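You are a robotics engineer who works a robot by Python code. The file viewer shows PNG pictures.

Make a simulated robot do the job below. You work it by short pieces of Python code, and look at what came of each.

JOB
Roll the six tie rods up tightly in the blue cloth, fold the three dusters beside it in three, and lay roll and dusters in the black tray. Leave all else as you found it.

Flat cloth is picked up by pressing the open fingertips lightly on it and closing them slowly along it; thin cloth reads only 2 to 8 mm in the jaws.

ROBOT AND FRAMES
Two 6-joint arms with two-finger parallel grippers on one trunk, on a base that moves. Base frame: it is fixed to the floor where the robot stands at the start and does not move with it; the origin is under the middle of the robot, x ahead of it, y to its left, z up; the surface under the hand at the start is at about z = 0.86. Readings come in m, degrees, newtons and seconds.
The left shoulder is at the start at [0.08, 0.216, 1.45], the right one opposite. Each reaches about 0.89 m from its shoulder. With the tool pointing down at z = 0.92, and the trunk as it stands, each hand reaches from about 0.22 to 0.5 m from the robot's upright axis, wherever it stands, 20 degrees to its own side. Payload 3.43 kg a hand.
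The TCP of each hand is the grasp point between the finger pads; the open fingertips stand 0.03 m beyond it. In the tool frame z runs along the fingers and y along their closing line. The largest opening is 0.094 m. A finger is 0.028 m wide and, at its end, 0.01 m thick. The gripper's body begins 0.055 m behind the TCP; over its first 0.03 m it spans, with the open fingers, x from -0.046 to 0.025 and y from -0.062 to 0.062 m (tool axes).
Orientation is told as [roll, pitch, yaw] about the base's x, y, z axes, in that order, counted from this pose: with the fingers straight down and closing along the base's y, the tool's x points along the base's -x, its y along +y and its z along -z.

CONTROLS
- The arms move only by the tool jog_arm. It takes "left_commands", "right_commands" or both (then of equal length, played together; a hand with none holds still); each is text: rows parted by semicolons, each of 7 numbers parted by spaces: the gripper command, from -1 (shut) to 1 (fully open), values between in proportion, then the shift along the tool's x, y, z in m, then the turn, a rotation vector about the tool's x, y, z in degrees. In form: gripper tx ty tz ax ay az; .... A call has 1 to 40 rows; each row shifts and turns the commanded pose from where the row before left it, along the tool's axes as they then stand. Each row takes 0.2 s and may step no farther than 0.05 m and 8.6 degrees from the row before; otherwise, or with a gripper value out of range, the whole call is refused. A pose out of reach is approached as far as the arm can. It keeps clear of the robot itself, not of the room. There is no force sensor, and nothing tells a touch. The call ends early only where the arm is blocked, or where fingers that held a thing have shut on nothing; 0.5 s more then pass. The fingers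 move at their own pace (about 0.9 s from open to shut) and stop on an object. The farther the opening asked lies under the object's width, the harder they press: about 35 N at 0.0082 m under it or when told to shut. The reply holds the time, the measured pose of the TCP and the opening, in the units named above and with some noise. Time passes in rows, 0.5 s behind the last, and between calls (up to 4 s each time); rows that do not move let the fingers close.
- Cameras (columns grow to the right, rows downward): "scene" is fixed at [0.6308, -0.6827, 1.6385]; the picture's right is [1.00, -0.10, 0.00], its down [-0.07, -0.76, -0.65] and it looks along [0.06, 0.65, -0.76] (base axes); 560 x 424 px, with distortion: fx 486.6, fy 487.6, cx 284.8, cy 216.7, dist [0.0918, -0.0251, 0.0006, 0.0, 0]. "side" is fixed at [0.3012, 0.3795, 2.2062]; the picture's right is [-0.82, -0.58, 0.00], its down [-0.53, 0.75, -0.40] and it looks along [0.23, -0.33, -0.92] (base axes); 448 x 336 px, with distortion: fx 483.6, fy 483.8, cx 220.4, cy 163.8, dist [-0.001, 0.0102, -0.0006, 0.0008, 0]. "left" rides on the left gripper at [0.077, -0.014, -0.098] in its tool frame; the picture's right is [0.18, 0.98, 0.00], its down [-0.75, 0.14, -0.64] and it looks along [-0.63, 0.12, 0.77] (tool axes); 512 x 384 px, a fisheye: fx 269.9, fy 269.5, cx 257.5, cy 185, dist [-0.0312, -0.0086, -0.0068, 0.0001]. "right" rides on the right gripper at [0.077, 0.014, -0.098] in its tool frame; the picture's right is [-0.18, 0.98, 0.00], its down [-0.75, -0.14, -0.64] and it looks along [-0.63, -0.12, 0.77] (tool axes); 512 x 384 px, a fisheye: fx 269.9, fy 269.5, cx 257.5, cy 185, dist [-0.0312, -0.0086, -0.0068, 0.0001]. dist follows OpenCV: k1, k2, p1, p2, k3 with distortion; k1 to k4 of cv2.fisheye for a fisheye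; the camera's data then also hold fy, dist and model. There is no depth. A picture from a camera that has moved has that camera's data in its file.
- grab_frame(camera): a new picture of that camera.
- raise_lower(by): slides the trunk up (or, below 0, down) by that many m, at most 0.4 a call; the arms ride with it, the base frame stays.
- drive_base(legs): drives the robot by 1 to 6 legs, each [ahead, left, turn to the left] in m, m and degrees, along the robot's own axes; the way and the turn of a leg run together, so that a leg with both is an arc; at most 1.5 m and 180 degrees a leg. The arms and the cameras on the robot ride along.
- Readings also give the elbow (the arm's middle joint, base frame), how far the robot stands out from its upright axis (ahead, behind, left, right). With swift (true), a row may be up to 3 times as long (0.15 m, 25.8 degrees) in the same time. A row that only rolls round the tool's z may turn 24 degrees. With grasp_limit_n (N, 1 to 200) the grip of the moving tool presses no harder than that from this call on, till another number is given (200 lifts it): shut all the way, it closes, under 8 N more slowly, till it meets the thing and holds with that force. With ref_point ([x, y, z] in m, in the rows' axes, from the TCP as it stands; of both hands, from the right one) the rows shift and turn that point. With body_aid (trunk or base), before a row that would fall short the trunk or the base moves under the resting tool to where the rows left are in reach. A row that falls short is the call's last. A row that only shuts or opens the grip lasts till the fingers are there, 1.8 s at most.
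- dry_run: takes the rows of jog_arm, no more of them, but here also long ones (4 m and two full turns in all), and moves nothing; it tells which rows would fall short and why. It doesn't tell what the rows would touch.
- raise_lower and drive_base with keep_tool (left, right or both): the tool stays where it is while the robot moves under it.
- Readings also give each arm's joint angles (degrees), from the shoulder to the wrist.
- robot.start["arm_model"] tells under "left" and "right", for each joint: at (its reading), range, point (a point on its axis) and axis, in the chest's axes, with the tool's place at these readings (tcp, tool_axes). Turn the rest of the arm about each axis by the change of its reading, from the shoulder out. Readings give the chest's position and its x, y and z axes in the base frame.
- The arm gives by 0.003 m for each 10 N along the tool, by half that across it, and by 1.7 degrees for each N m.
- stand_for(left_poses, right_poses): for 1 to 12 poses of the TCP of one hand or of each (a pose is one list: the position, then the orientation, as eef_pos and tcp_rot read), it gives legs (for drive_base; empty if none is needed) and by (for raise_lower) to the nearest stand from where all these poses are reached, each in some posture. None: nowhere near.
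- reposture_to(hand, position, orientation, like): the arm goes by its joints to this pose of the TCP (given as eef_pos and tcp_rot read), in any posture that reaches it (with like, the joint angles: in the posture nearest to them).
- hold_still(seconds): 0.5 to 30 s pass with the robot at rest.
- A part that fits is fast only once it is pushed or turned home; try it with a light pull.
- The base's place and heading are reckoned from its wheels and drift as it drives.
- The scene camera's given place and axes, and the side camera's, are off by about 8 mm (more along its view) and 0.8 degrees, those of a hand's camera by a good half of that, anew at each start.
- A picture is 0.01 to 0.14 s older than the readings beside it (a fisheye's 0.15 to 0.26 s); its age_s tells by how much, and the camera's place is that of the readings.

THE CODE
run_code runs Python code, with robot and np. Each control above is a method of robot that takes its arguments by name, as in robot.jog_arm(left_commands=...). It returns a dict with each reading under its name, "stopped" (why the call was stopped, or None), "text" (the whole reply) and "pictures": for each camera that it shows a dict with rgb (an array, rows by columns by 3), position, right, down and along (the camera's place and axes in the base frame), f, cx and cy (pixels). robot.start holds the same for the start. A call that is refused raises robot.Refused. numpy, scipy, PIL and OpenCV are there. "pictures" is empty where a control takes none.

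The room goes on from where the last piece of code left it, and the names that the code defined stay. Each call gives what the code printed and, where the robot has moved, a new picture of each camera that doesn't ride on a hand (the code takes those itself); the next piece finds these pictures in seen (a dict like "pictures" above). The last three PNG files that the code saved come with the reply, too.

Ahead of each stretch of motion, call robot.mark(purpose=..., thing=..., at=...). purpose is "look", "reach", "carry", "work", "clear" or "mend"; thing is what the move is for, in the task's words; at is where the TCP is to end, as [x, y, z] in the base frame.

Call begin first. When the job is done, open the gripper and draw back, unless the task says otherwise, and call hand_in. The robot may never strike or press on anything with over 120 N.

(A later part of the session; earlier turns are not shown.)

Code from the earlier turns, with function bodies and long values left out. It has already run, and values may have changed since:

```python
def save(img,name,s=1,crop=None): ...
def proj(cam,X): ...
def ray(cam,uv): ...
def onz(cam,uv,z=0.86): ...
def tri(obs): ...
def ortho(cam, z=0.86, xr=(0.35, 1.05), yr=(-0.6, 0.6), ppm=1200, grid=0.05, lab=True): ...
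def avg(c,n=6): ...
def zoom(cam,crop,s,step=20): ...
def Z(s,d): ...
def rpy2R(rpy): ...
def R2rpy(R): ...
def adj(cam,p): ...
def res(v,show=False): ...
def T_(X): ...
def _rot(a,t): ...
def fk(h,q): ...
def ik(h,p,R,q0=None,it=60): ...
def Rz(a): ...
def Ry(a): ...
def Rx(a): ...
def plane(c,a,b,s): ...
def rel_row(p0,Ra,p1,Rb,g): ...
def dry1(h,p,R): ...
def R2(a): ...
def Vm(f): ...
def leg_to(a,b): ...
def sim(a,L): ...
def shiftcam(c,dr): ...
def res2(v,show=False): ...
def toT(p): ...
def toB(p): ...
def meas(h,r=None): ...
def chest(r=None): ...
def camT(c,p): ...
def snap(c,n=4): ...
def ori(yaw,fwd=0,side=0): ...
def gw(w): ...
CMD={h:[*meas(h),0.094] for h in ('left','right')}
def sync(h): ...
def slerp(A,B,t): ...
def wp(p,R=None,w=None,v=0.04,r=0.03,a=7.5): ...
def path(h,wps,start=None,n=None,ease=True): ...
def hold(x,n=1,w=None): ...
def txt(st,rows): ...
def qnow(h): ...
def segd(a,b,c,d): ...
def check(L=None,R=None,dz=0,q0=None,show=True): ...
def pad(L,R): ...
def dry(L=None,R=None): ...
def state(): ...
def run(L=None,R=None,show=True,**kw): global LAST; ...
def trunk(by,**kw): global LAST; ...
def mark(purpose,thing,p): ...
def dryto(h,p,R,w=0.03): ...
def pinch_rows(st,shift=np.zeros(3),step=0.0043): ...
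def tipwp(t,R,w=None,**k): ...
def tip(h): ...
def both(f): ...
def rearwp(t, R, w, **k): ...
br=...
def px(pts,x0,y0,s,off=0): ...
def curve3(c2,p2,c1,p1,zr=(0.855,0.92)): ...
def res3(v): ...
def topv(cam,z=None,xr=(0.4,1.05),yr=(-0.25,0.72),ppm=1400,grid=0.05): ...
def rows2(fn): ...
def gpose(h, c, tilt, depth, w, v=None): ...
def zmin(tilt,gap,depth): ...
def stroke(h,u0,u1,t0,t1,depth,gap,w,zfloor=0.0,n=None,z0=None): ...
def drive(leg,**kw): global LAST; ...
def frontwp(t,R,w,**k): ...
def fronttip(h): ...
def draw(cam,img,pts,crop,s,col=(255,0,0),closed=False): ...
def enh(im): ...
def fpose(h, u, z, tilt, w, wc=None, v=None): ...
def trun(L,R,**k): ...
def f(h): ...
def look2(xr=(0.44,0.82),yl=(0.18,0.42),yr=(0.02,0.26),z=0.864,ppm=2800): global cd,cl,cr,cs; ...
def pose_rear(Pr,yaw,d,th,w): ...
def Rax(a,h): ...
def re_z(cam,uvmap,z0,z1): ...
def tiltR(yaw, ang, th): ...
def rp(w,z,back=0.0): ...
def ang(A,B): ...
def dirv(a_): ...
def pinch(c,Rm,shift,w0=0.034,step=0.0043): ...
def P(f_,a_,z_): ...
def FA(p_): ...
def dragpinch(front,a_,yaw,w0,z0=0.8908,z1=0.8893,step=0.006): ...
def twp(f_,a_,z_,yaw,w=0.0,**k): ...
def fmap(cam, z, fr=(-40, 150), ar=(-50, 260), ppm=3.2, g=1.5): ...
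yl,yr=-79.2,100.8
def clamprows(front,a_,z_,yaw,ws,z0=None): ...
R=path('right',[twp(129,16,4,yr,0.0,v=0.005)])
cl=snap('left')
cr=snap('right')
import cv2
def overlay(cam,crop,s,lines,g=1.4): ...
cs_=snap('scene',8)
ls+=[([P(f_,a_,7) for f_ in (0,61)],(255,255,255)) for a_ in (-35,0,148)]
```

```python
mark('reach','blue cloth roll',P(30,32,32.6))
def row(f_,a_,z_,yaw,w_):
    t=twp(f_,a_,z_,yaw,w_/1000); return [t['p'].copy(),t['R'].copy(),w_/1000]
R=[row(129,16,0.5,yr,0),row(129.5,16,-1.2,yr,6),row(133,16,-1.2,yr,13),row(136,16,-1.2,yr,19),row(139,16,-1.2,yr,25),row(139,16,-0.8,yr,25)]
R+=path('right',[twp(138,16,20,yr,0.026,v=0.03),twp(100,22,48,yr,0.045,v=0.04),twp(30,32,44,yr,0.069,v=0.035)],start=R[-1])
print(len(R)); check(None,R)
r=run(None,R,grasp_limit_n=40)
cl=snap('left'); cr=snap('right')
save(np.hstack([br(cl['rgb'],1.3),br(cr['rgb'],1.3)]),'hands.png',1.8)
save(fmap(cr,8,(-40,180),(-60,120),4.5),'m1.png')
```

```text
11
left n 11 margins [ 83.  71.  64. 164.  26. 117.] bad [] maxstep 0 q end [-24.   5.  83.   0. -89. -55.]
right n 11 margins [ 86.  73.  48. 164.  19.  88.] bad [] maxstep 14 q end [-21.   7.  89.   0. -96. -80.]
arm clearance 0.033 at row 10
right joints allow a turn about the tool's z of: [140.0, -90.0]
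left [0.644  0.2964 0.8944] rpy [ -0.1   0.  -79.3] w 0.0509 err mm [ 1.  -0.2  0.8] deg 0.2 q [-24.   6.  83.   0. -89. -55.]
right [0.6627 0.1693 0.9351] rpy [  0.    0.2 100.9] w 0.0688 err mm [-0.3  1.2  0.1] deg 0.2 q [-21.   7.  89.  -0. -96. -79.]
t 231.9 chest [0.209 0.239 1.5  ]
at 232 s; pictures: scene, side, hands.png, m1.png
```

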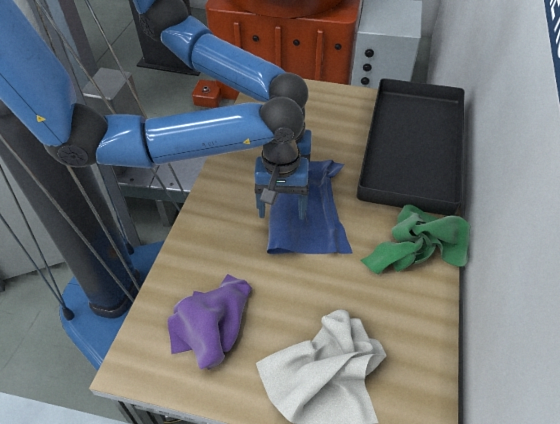

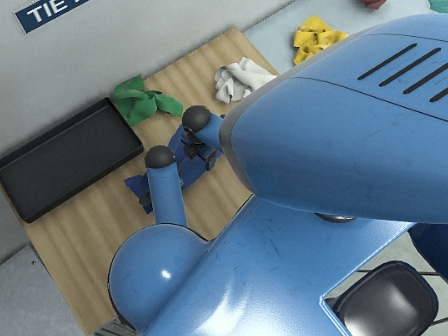

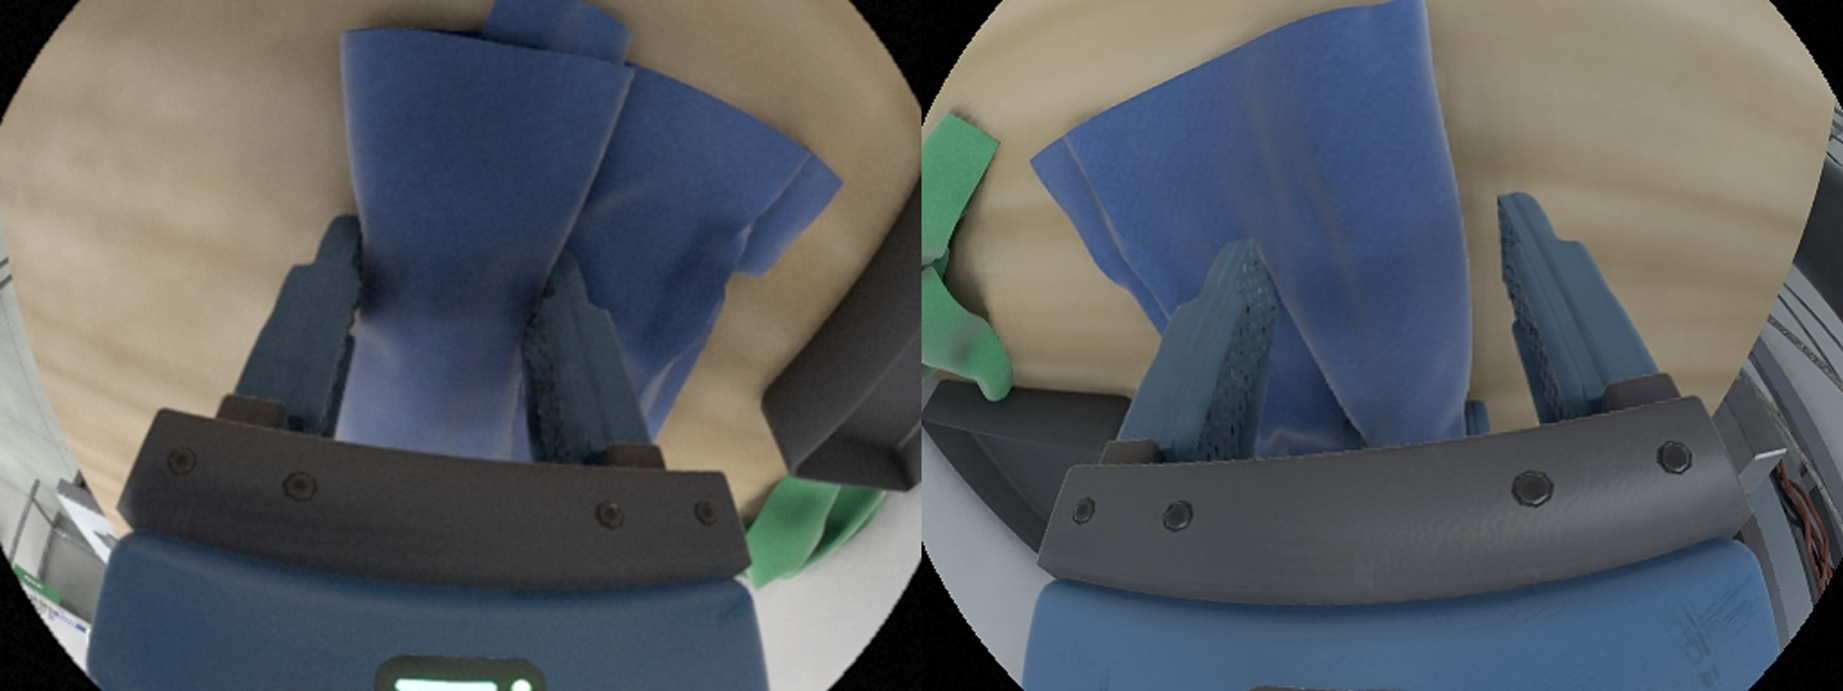

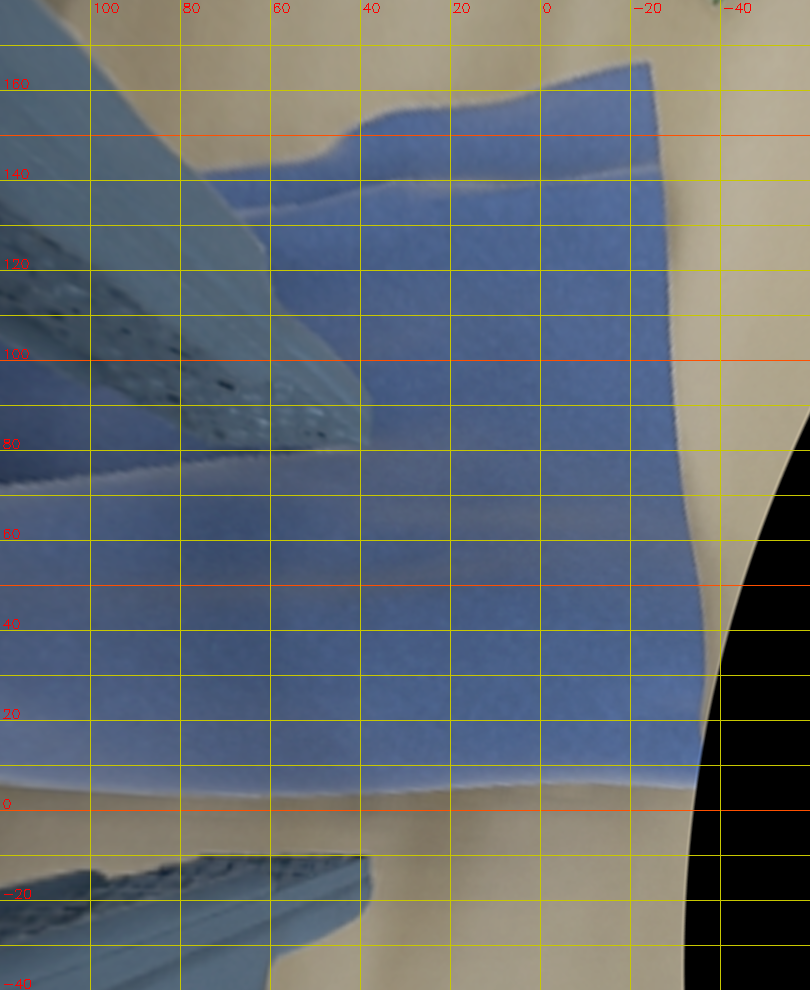

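```python
R=path('right',[twp(30.5,32,24,yr,0.066,v=0.015),twp(30.5,32,2.8,yr,0.066,v=0.008)])
r=run(None,R)
e=meas('right')
print(e)
cr=snap('right')
save(br(cr['rgb'],1.3),'r.png',2)
```

```text
right joints allow a turn about the tool's z of: [250.0, -90.0]
left [0.6441 0.2964 0.8944] rpy [ -0.1   0.  -79.4] w 0.0509 err mm [ 1.1 -0.2  0.8] deg 0.2 q [-24.   6.  83.   0. -89. -55.]
right [0.6634 0.1691 0.8938] rpy [  0.1   0.1 100.9] w 0.0657 err mm [-0.  1.  0.] deg 0.2 q [-21.   8.  81.  -0. -88. -79.]
t 233.2 chest [0.21  0.239 1.5  ]
(array([0.6634, 0.1691, 0.8938]), array([[ 0.1887, -0.982 , -0.0014],
       [-0.982 , -0.1887, -0.002 ],
       [ 0.0017,  0.0017, -1.    ]]))
at 233 s; pictures: scene, side, r.png
```

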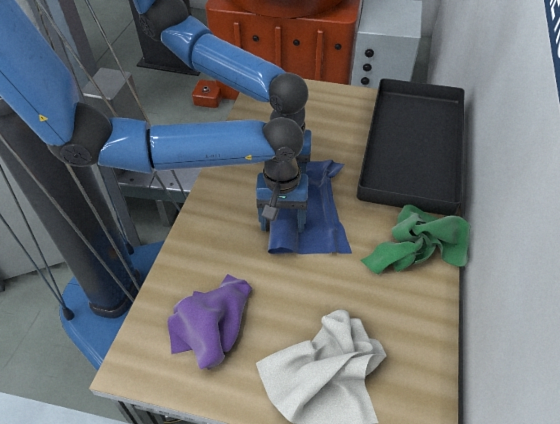

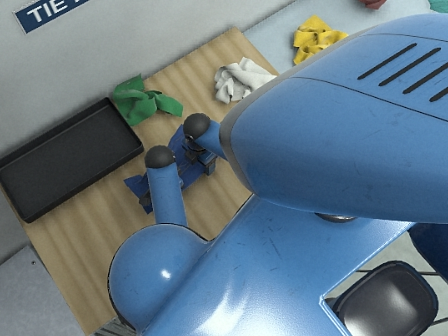

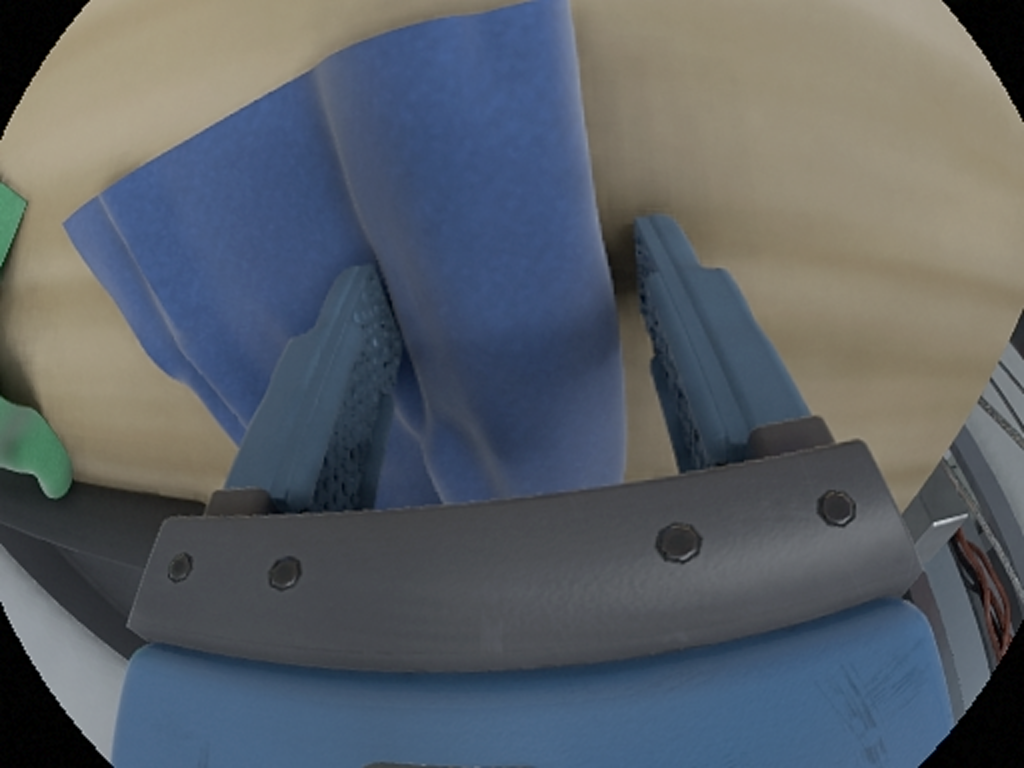

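```python
mark('work','tie rods in the blue cloth',P(35.3,32,32.6))
R=[row(33,32,2.6,yr,60),row(35.3,32,2.6,yr,55),row(35.3,32,2.6,yr,50),row(35.3,32,2.6,yr,42)]
r=run(None,R,grasp_limit_n=12)
cl=snap('left'); cr=snap('right')
save(np.hstack([br(cl['rgb'],1.3),br(cr['rgb'],1.3)]),'hands.png',1.8)
cs_=snap('scene',6)
save(zoom(cs_,(230,150,370,270),8),'sc.png')
```

```text
right joints allow a turn about the tool's z of: [250.0, -90.0]
left [0.6442 0.2964 0.8943] rpy [ -0.2   0.  -79.3] w 0.0505 err mm [ 1.2 -0.2  0.7] deg 0.2 q [-24.   6.  83.   0. -89. -55.]
right [0.6683 0.1701 0.894 ] rpy [  0.1   0.1 101. ] w 0.0509 err mm [0.1 1.1 0.4] deg 0.2 q [-21.   8.  80.  -0. -88. -80.]
t 235.1 chest [0.209 0.239 1.5  ]
at 235 s; pictures: scene, side, hands.png, sc.png
```

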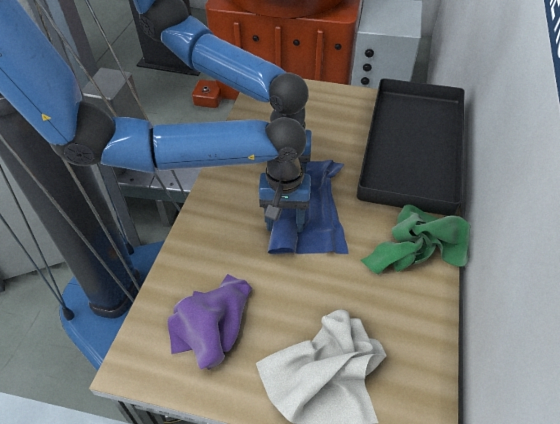

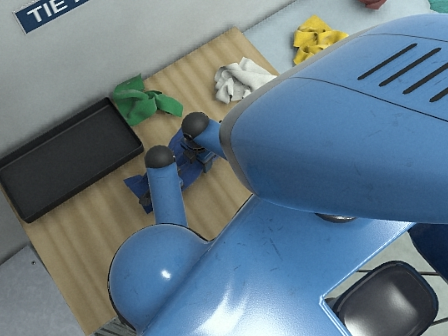

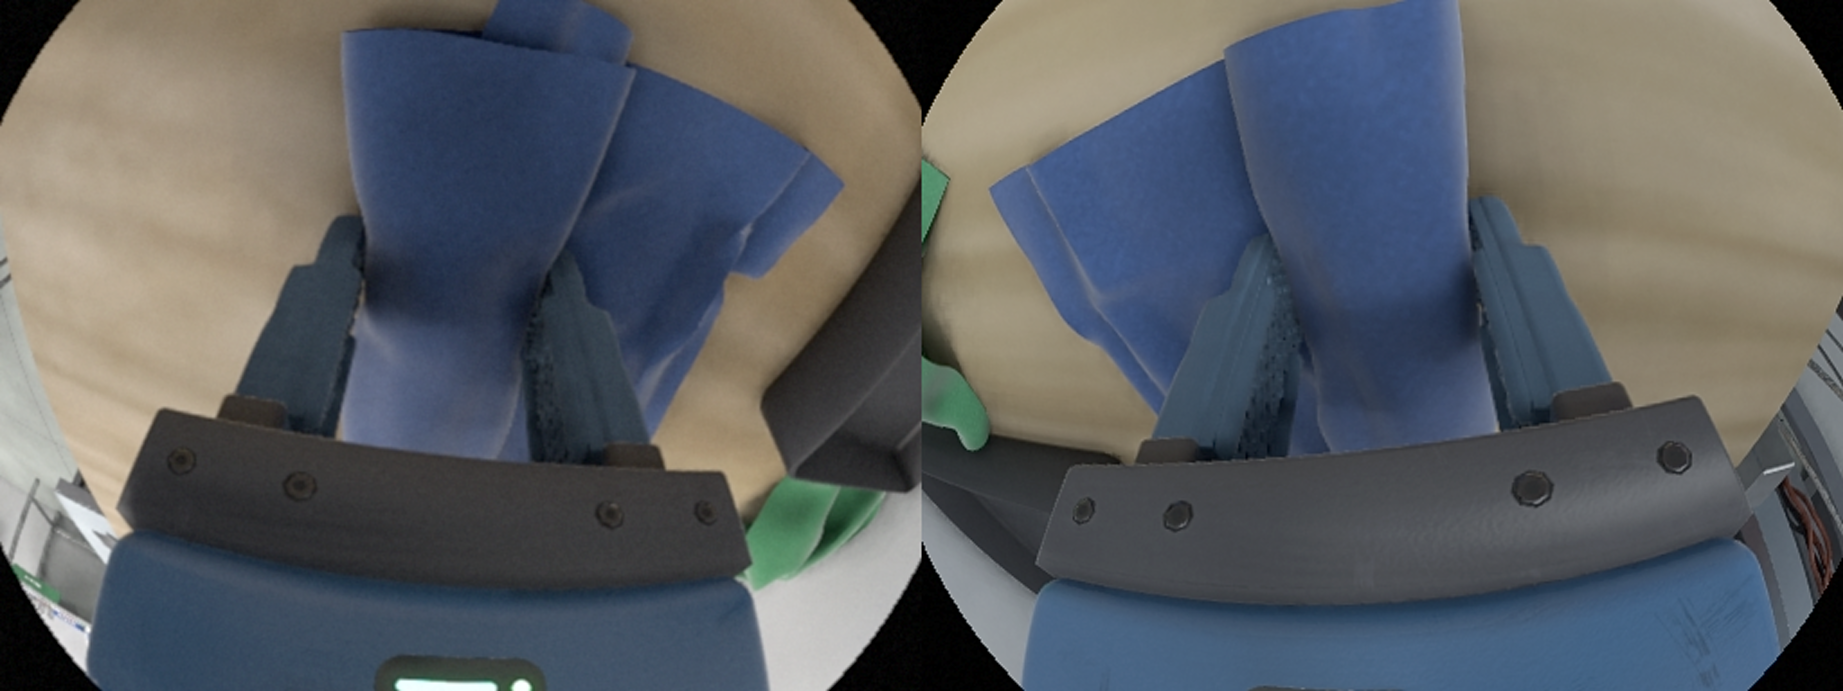

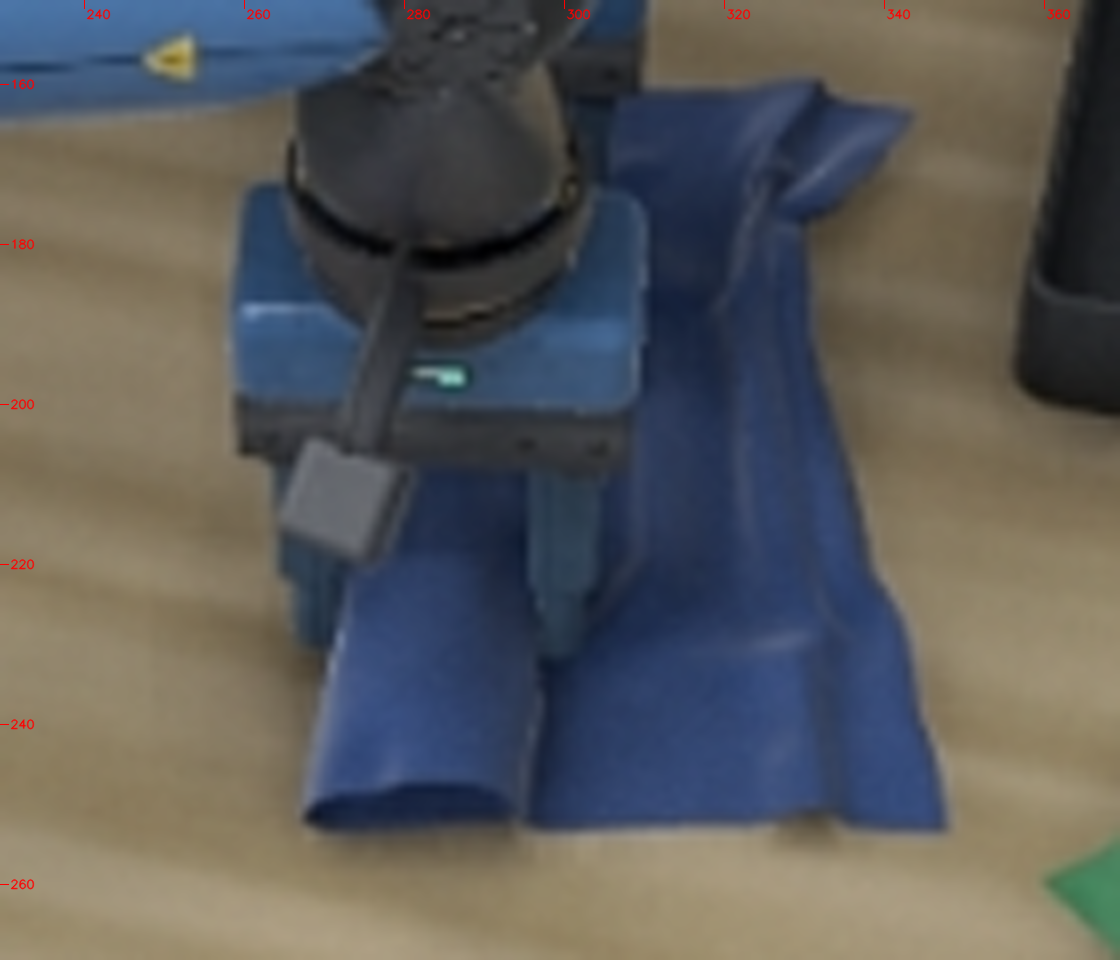

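```python
mark('work','blue cloth, drawing it tight',P(35.3,164,32.6))
L=[row(35.3,162,2.6,yl,55),row(35.3,162,2.6,yl,55),row(35.3,162,-1.3,yl,60),row(37.5,162,-1.3,yl,65),row(40,162,-1.3,yl,71),row(43,162,-1.3,yl,71),row(43,162,-1.0,yl,71)]
r=run(L,None,grasp_limit_n=40)
cl=snap('left'); 
save(br(cl['rgb'],1.3),'l.png',2)
save(fmap(cl,8,(-40,180),(60,270),4),'m2.png')
```

```text
STOPPED stopped in row 4 (right hand): the held thing left the tool; the commanded pose is now the measured one
time: 236.8
left_eef_pos: [0.7082, 0.0706, 0.8912]
left_tcp_rot: [-0.1, 0.1, -98.3]
left_width: 0.0654
left_joint angles: [-24.1, 5.7, 0.0, 82.6, 0.0, -88.4, -55.3]
left_elbow: [0.477, 0.286, 1.143]
right_eef_pos: [0.6894, -0.0565, 0.8935]
right_tcp_rot: [0.1, 0.2, 82.0]
right_width: 0.041
right_joint angles: [-21.2, 8.5, 0.0, 79.5, -0.1, -88.2, -79.7]
right_elbow: [0.374, -0.069, 1.147]
left joints allow a turn about the tool's z of: [110.0, -220.0]
trunk travel left (down, up): [-0.831, 0.009]
robot x, y, heading: [0.2787, 0.1577, -18.9]
stands out: [0.51, 0.35, 0.35, 0.38]
chest position: [0.2782, 0.1576, 1.4995]
chest axes: [[0.9462, -0.3236, -0.0001], [0.3236, 0.9462, -0.0001], [0.0002, 0.0, 1.0]]
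stopped in row 4 (right hand): the held thing left the tool; the commanded pose is now the measured one
left [0.6446 0.2963 0.8912] rpy [ -0.1   0.1 -79.3] w 0.0654 err mm [-6.8 -1.9  1.2] deg 0.2 q [-24.   6.  83.   0. -88. -55.]
right [0.6681 0.17   0.8935] rpy [  0.1   0.2 101. ] w 0.041 err mm [-0.1  0.9 -0.1] deg 0.3 q [-21.   8.  80.  -0. -88. -80.]
t 236.8 chest [0.21  0.239 1.5  ]
Traceback (most recent call last):
  File "code128", line 4, in <module>
    r=run(L,None,grasp_limit_n=40)
  File "code13", line 102, in run
    print('STOPPED',LAST['stopped']);print(LAST['text']);state();raise RuntimeError('stopped')
                                                                 ^^^^^^^^^^^^^^^^^^^^^^^^^^^^^
RuntimeError: stopped
at 237 s; pictures: scene, side
```

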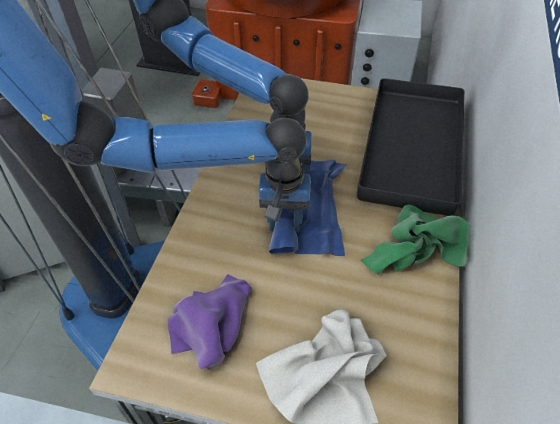

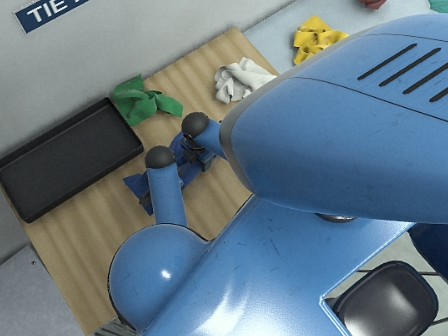

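```python
sync('left'); sync('right')
print(CMD['left'][2],CMD['right'][2], FA(tip('left')),FA(tip('right')))
cl=snap('left'); cr=snap('right')
save(np.hstack([br(cl['rgb'],1.3),br(cr['rgb'],1.3)]),'hands.png',1.8)
cs_=snap('scene',6)
save(zoom(cs_,(230,150,370,270),8),'sc.png')
save(np.hstack([fmap(cl,8,(-40,180),(100,270),4),fmap(cr,8,(-40,180),(-60,100),4)]),'m2.png')
```

```text
0.071 0.042 [ 35.9 161.5   0.2] [35.4 32.8  2.5]
at 237 s; pictures: hands.png, sc.png, m2.png
```

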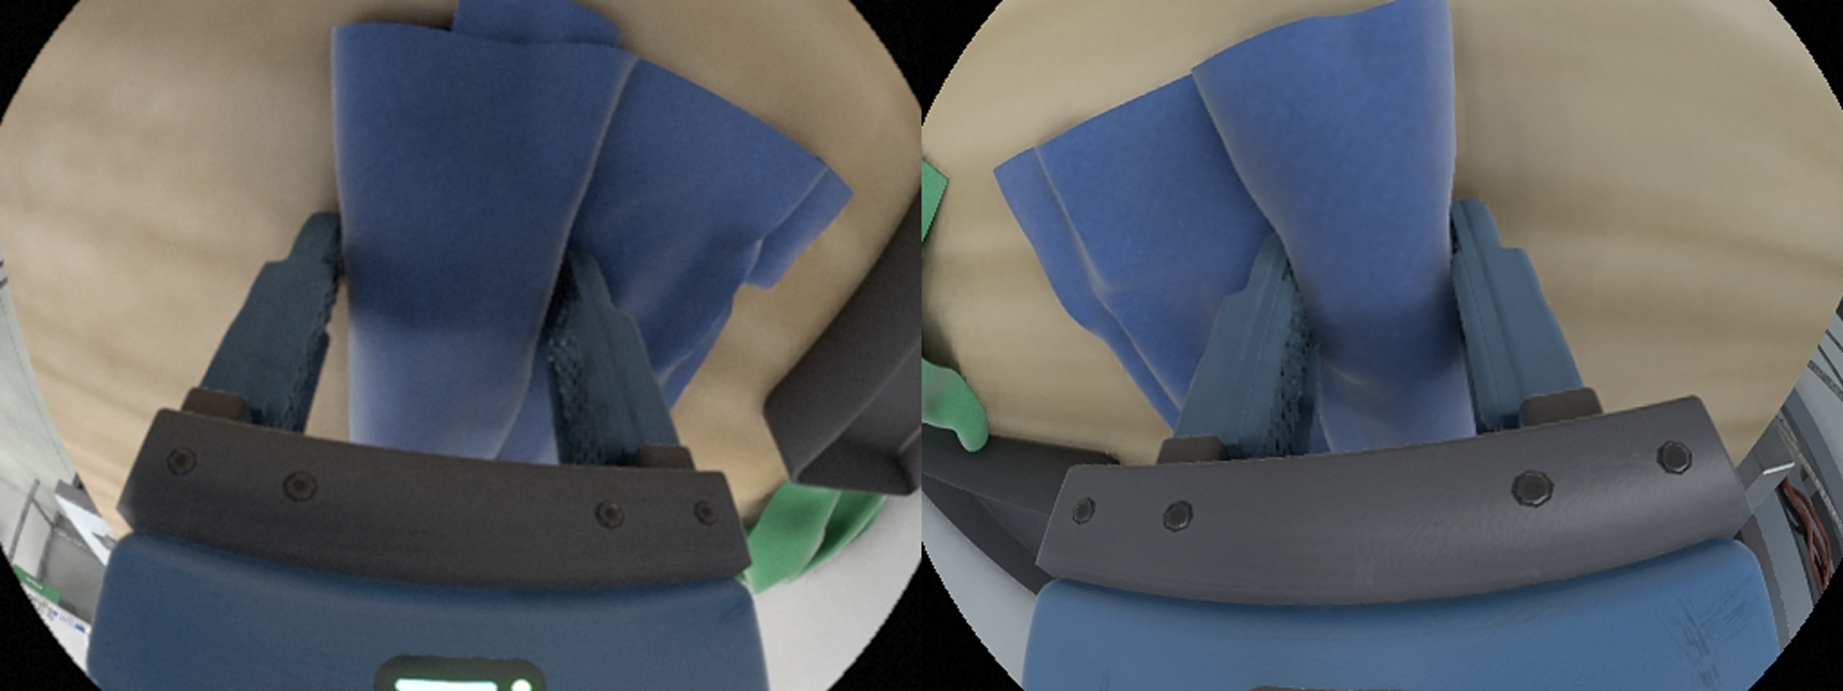

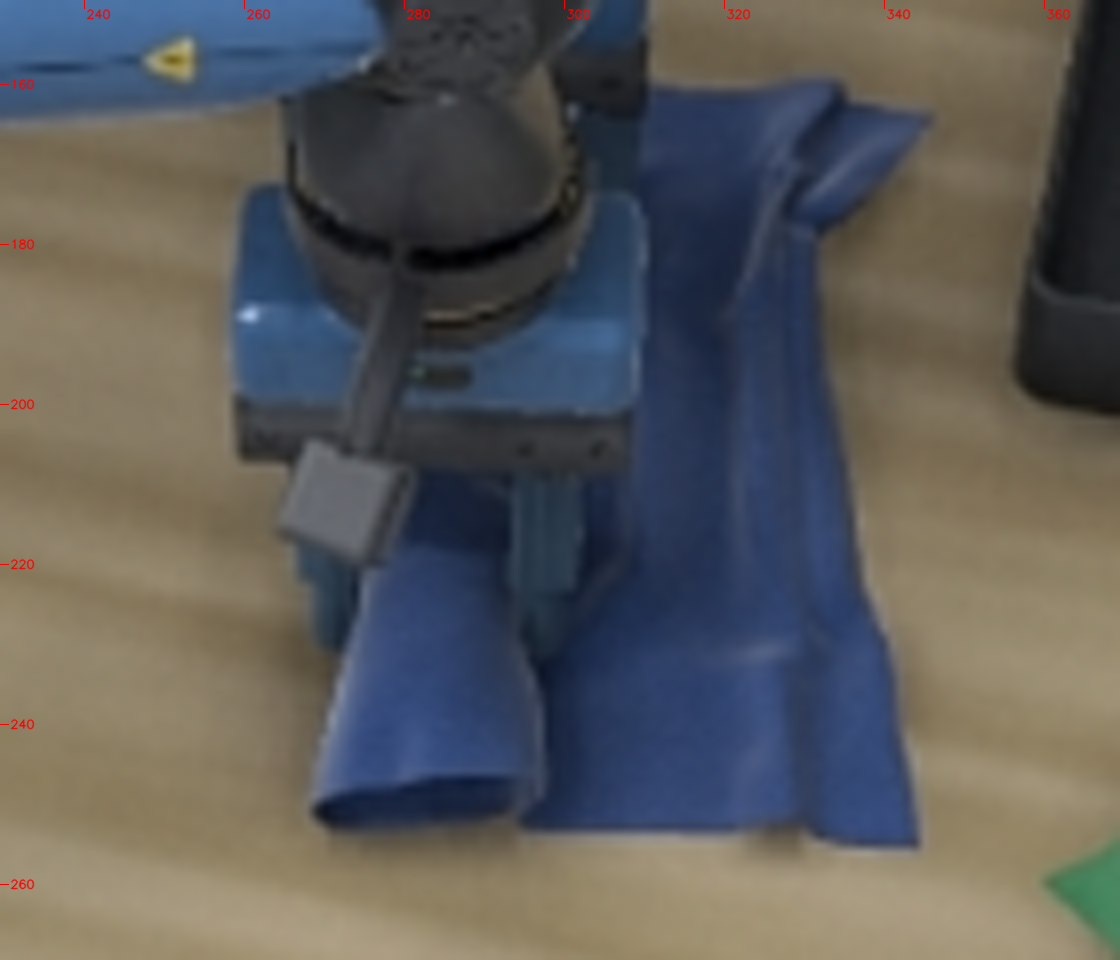

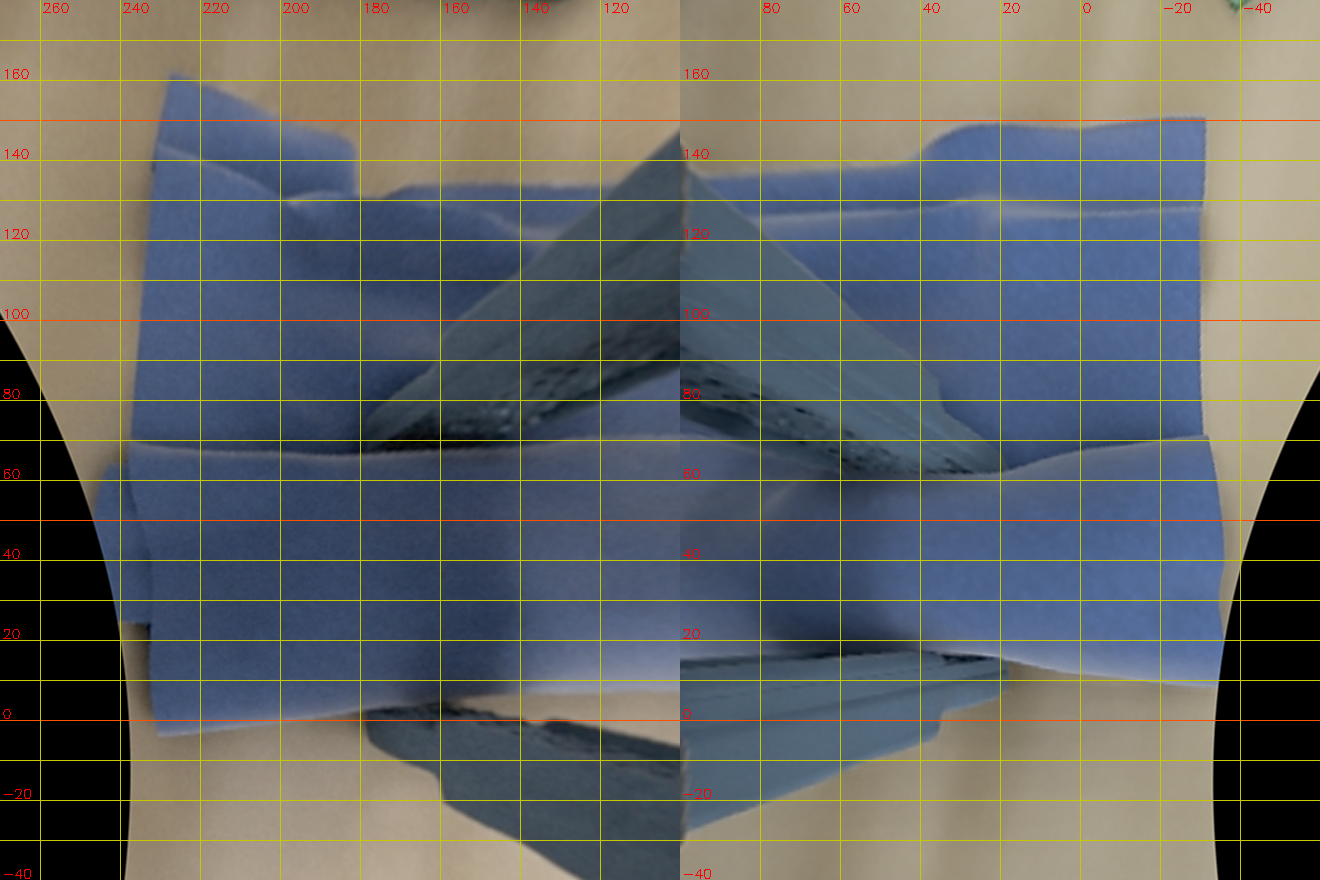

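```python
mark('work','tie rods in the blue cloth',P(35.4,162,32.6))
L=[row(35.6,162,2.6,yl,w_) for w_ in (65,58,52,46,41,36)]
R=[row(35.4,32,2.6,yr,w_) for w_ in (42,42,42,42,42,36)]
try:
    r=run(L,R,grasp_limit_n=12)
except RuntimeError:
    sync('left'); sync('right')
cl=snap('left'); cr=snap('right')
save(np.hstack([br(cl['rgb'],1.3),br(cr['rgb'],1.3)]),'hands.png',1.8)
cs_=snap('scene',6)
save(zoom(cs_,(230,150,370,270),8),'sc.png')
```

```text
left joints allow a turn about the tool's z of: [110.0, -220.0]
right joints allow a turn about the tool's z of: [250.0, -90.0]
left [0.6446 0.2968 0.8936] rpy [ -0.2   0.  -79.2] w 0.0391 err mm [0.5 0.  0. ] deg 0.2 q [-24.   6.  83.   0. -89. -55.]
right [0.6688 0.1692 0.8936] rpy [ -0.1   0.1 101. ] w 0.0391 err mm [0.5 0.1 0. ] deg 0.2 q [-21.   8.  80.  -0. -88. -80.]
t 240.3 chest [0.209 0.239 1.5  ]
at 246 s; pictures: scene, side, hands.png, sc.png
```

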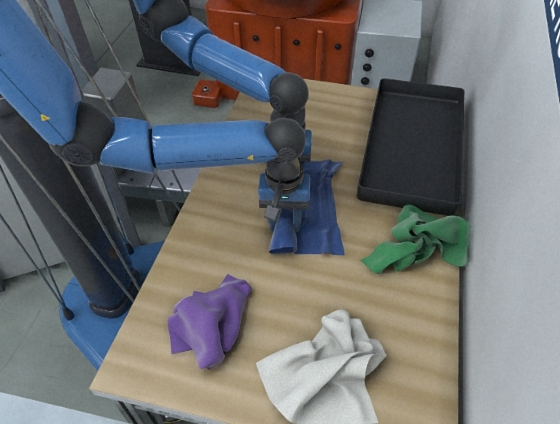

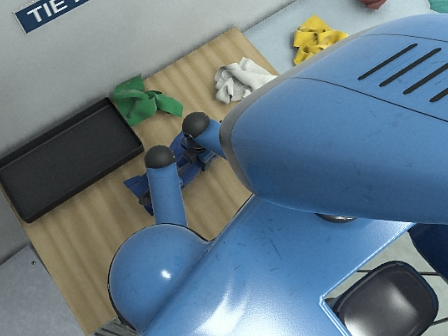

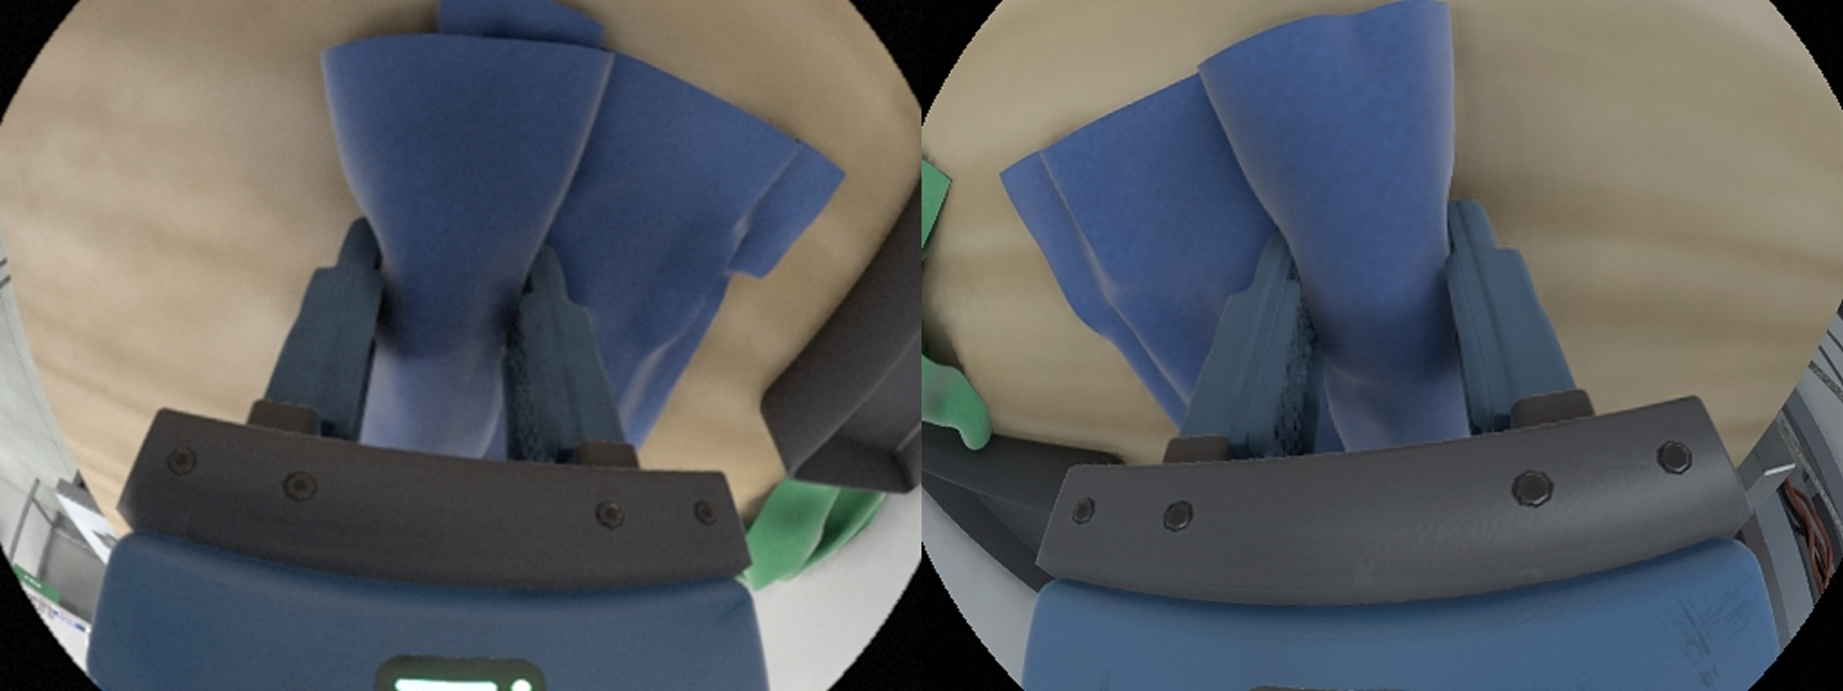

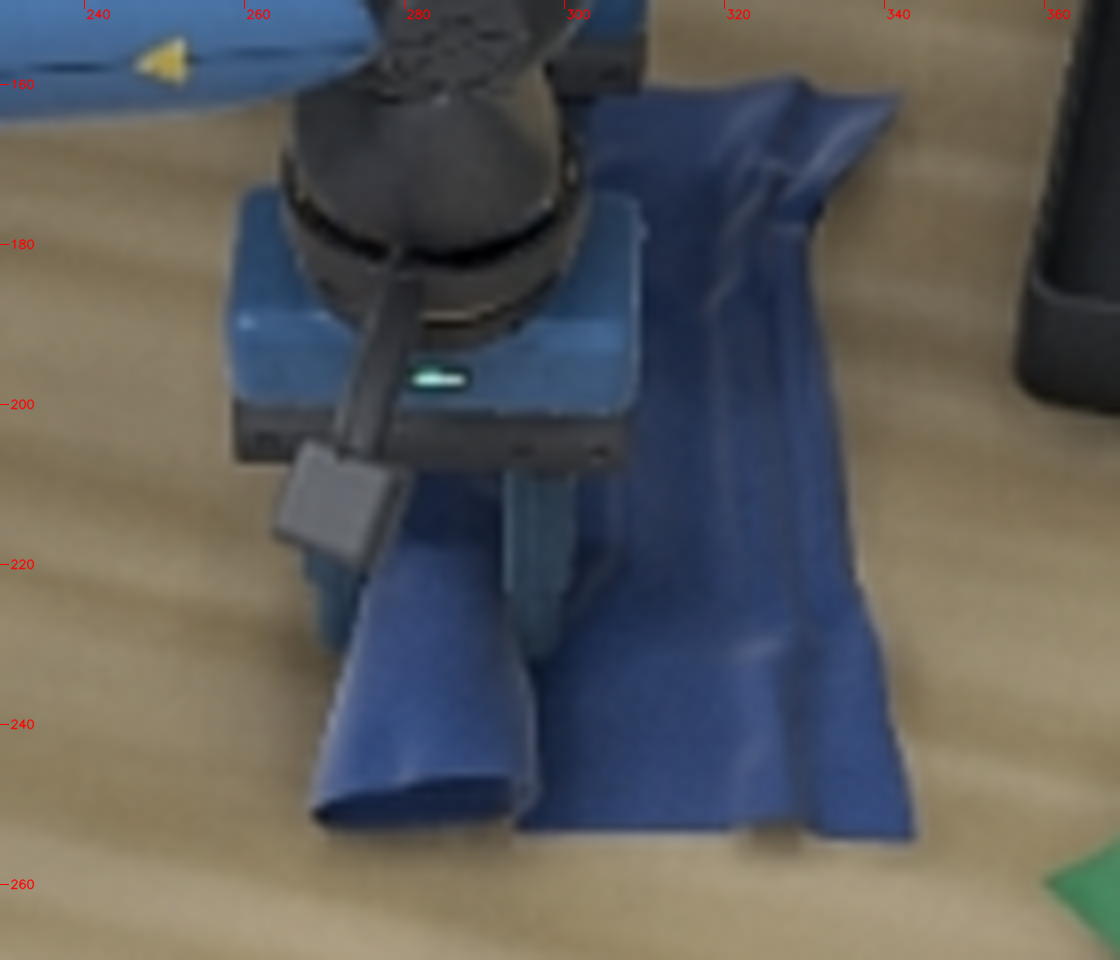

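```python
mark('work','blue cloth, drawing it tight',P(46,162,28.7))
L=[row(35.4,162,2.6,yl,43),row(35.4,162,2.2,yl,43),row(35.4,162,-1.3,yl,48),row(38,162,-1.3,yl,54),row(41,162,-1.3,yl,60),row(43.5,162,-1.3,yl,65),row(46.3,162,-1.3,yl,65)]
r=run(L,None)
cl=snap('left'); cr=snap('right')
save(np.hstack([br(cl['rgb'],1.3),br(cr['rgb'],1.3)]),'hands.png',1.8)
save(np.hstack([fmap(cl,8,(-40,180),(100,270),4),fmap(cr,8,(-40,180),(-60,100),4)]),'m2.png')
```

```text
left joints allow a turn about the tool's z of: [110.0, -220.0]
left [0.6538 0.2982 0.8908] rpy [  0.3   0.  -79.4] w 0.065 err mm [-0.8 -0.6  1.1] deg 0.4 q [-23.   7.  81.  -0. -88. -56.]
right [0.6681 0.1689 0.894 ] rpy [ -0.2   0.1 100.9] w 0.0376 err mm [-0.2 -0.2  0.4] deg 0.2 q [-21.   8.  80.  -0. -88. -80.]
t 253.0 chest [0.209 0.238 1.5  ]
at 256 s; pictures: scene, side, hands.png, m2.png
```

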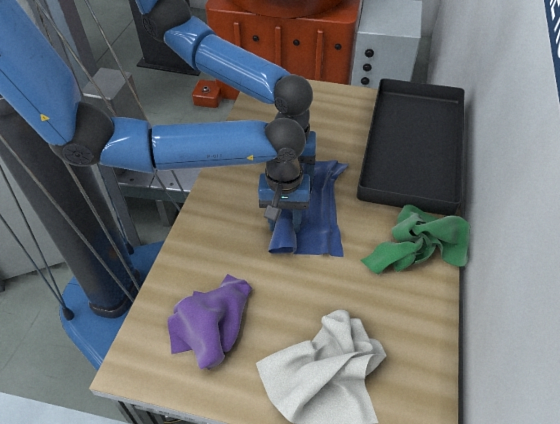

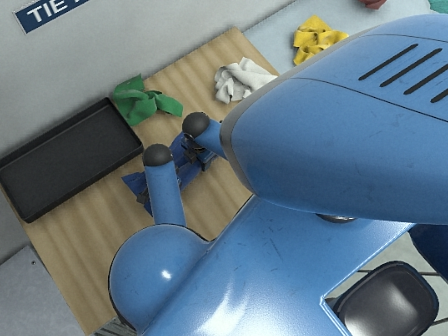

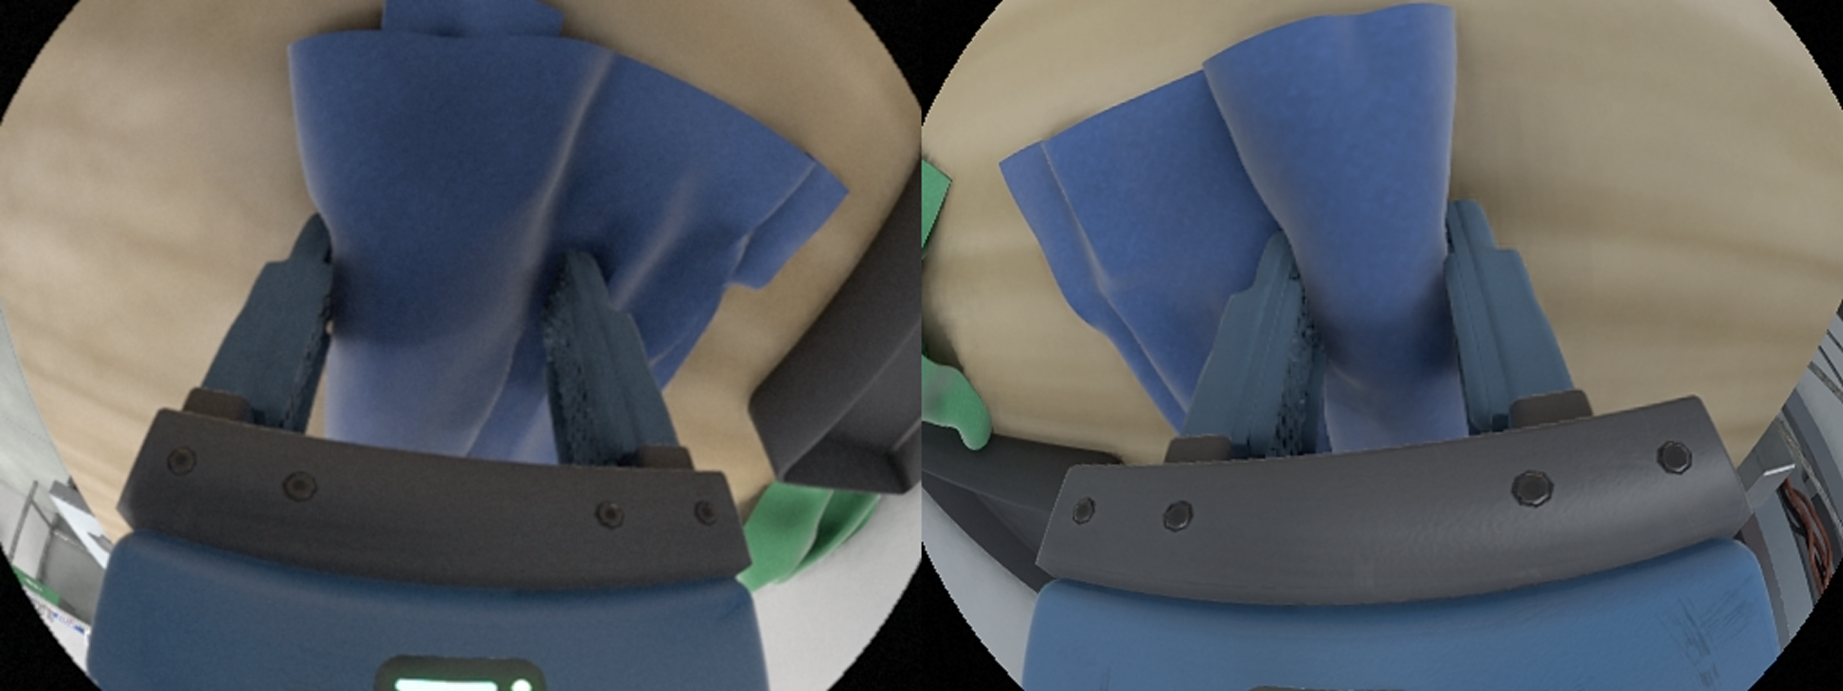

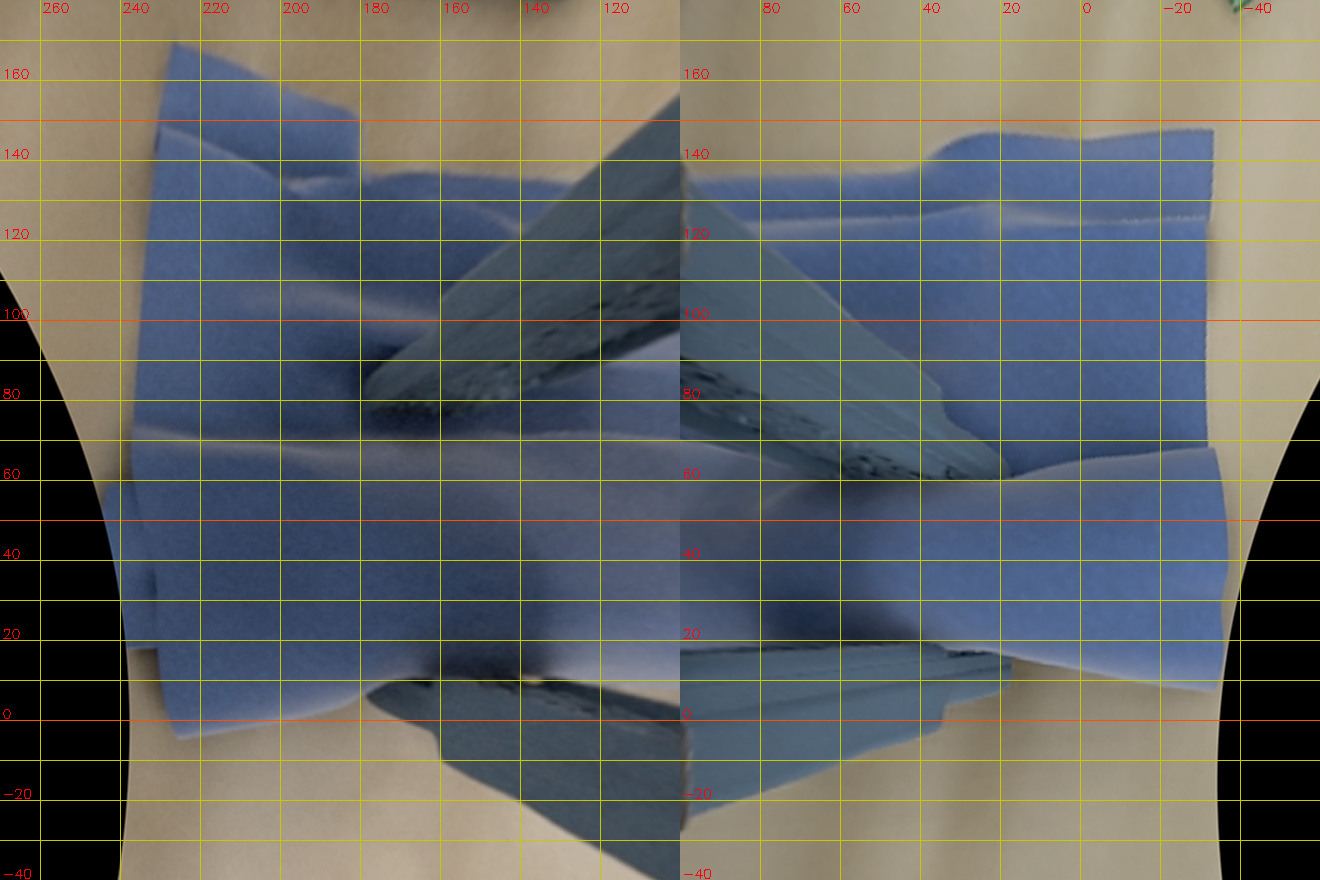

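```python
L=[row(46.3,162,-1.3,yl,72),row(48,162,-1.3,yl,78),row(50,162,-1.3,yl,84),row(52,162,-1.3,yl,84)]
r=run(L,None)
cl=snap('left',2); cr=snap('right',2)
save(np.hstack([br(cl['rgb'],1.3),br(cr['rgb'],1.3)]),'hands.png',1.8)
save(np.hstack([fmap(cl,8,(-40,190),(100,270),4),fmap(cr,8,(-40,190),(-60,100),4)]),'m2.png')
```

```text
left joints allow a turn about the tool's z of: [110.0, -220.0]
left [0.6598 0.2994 0.8909] rpy [  0.1  -0.1 -79.1] w 0.0836 err mm [-0.4 -0.5  1.2] deg 0.2 q [-23.   8.  80.   0. -88. -56.]
right [0.668  0.169  0.8941] rpy [ -0.2   0.1 100.9] w 0.0376 err mm [-0.2 -0.1  0.5] deg 0.2 q [-21.   8.  80.  -0. -88. -80.]
t 261.6 chest [0.209 0.239 1.5  ]
at 263 s; pictures: scene, side, hands.png, m2.png
```

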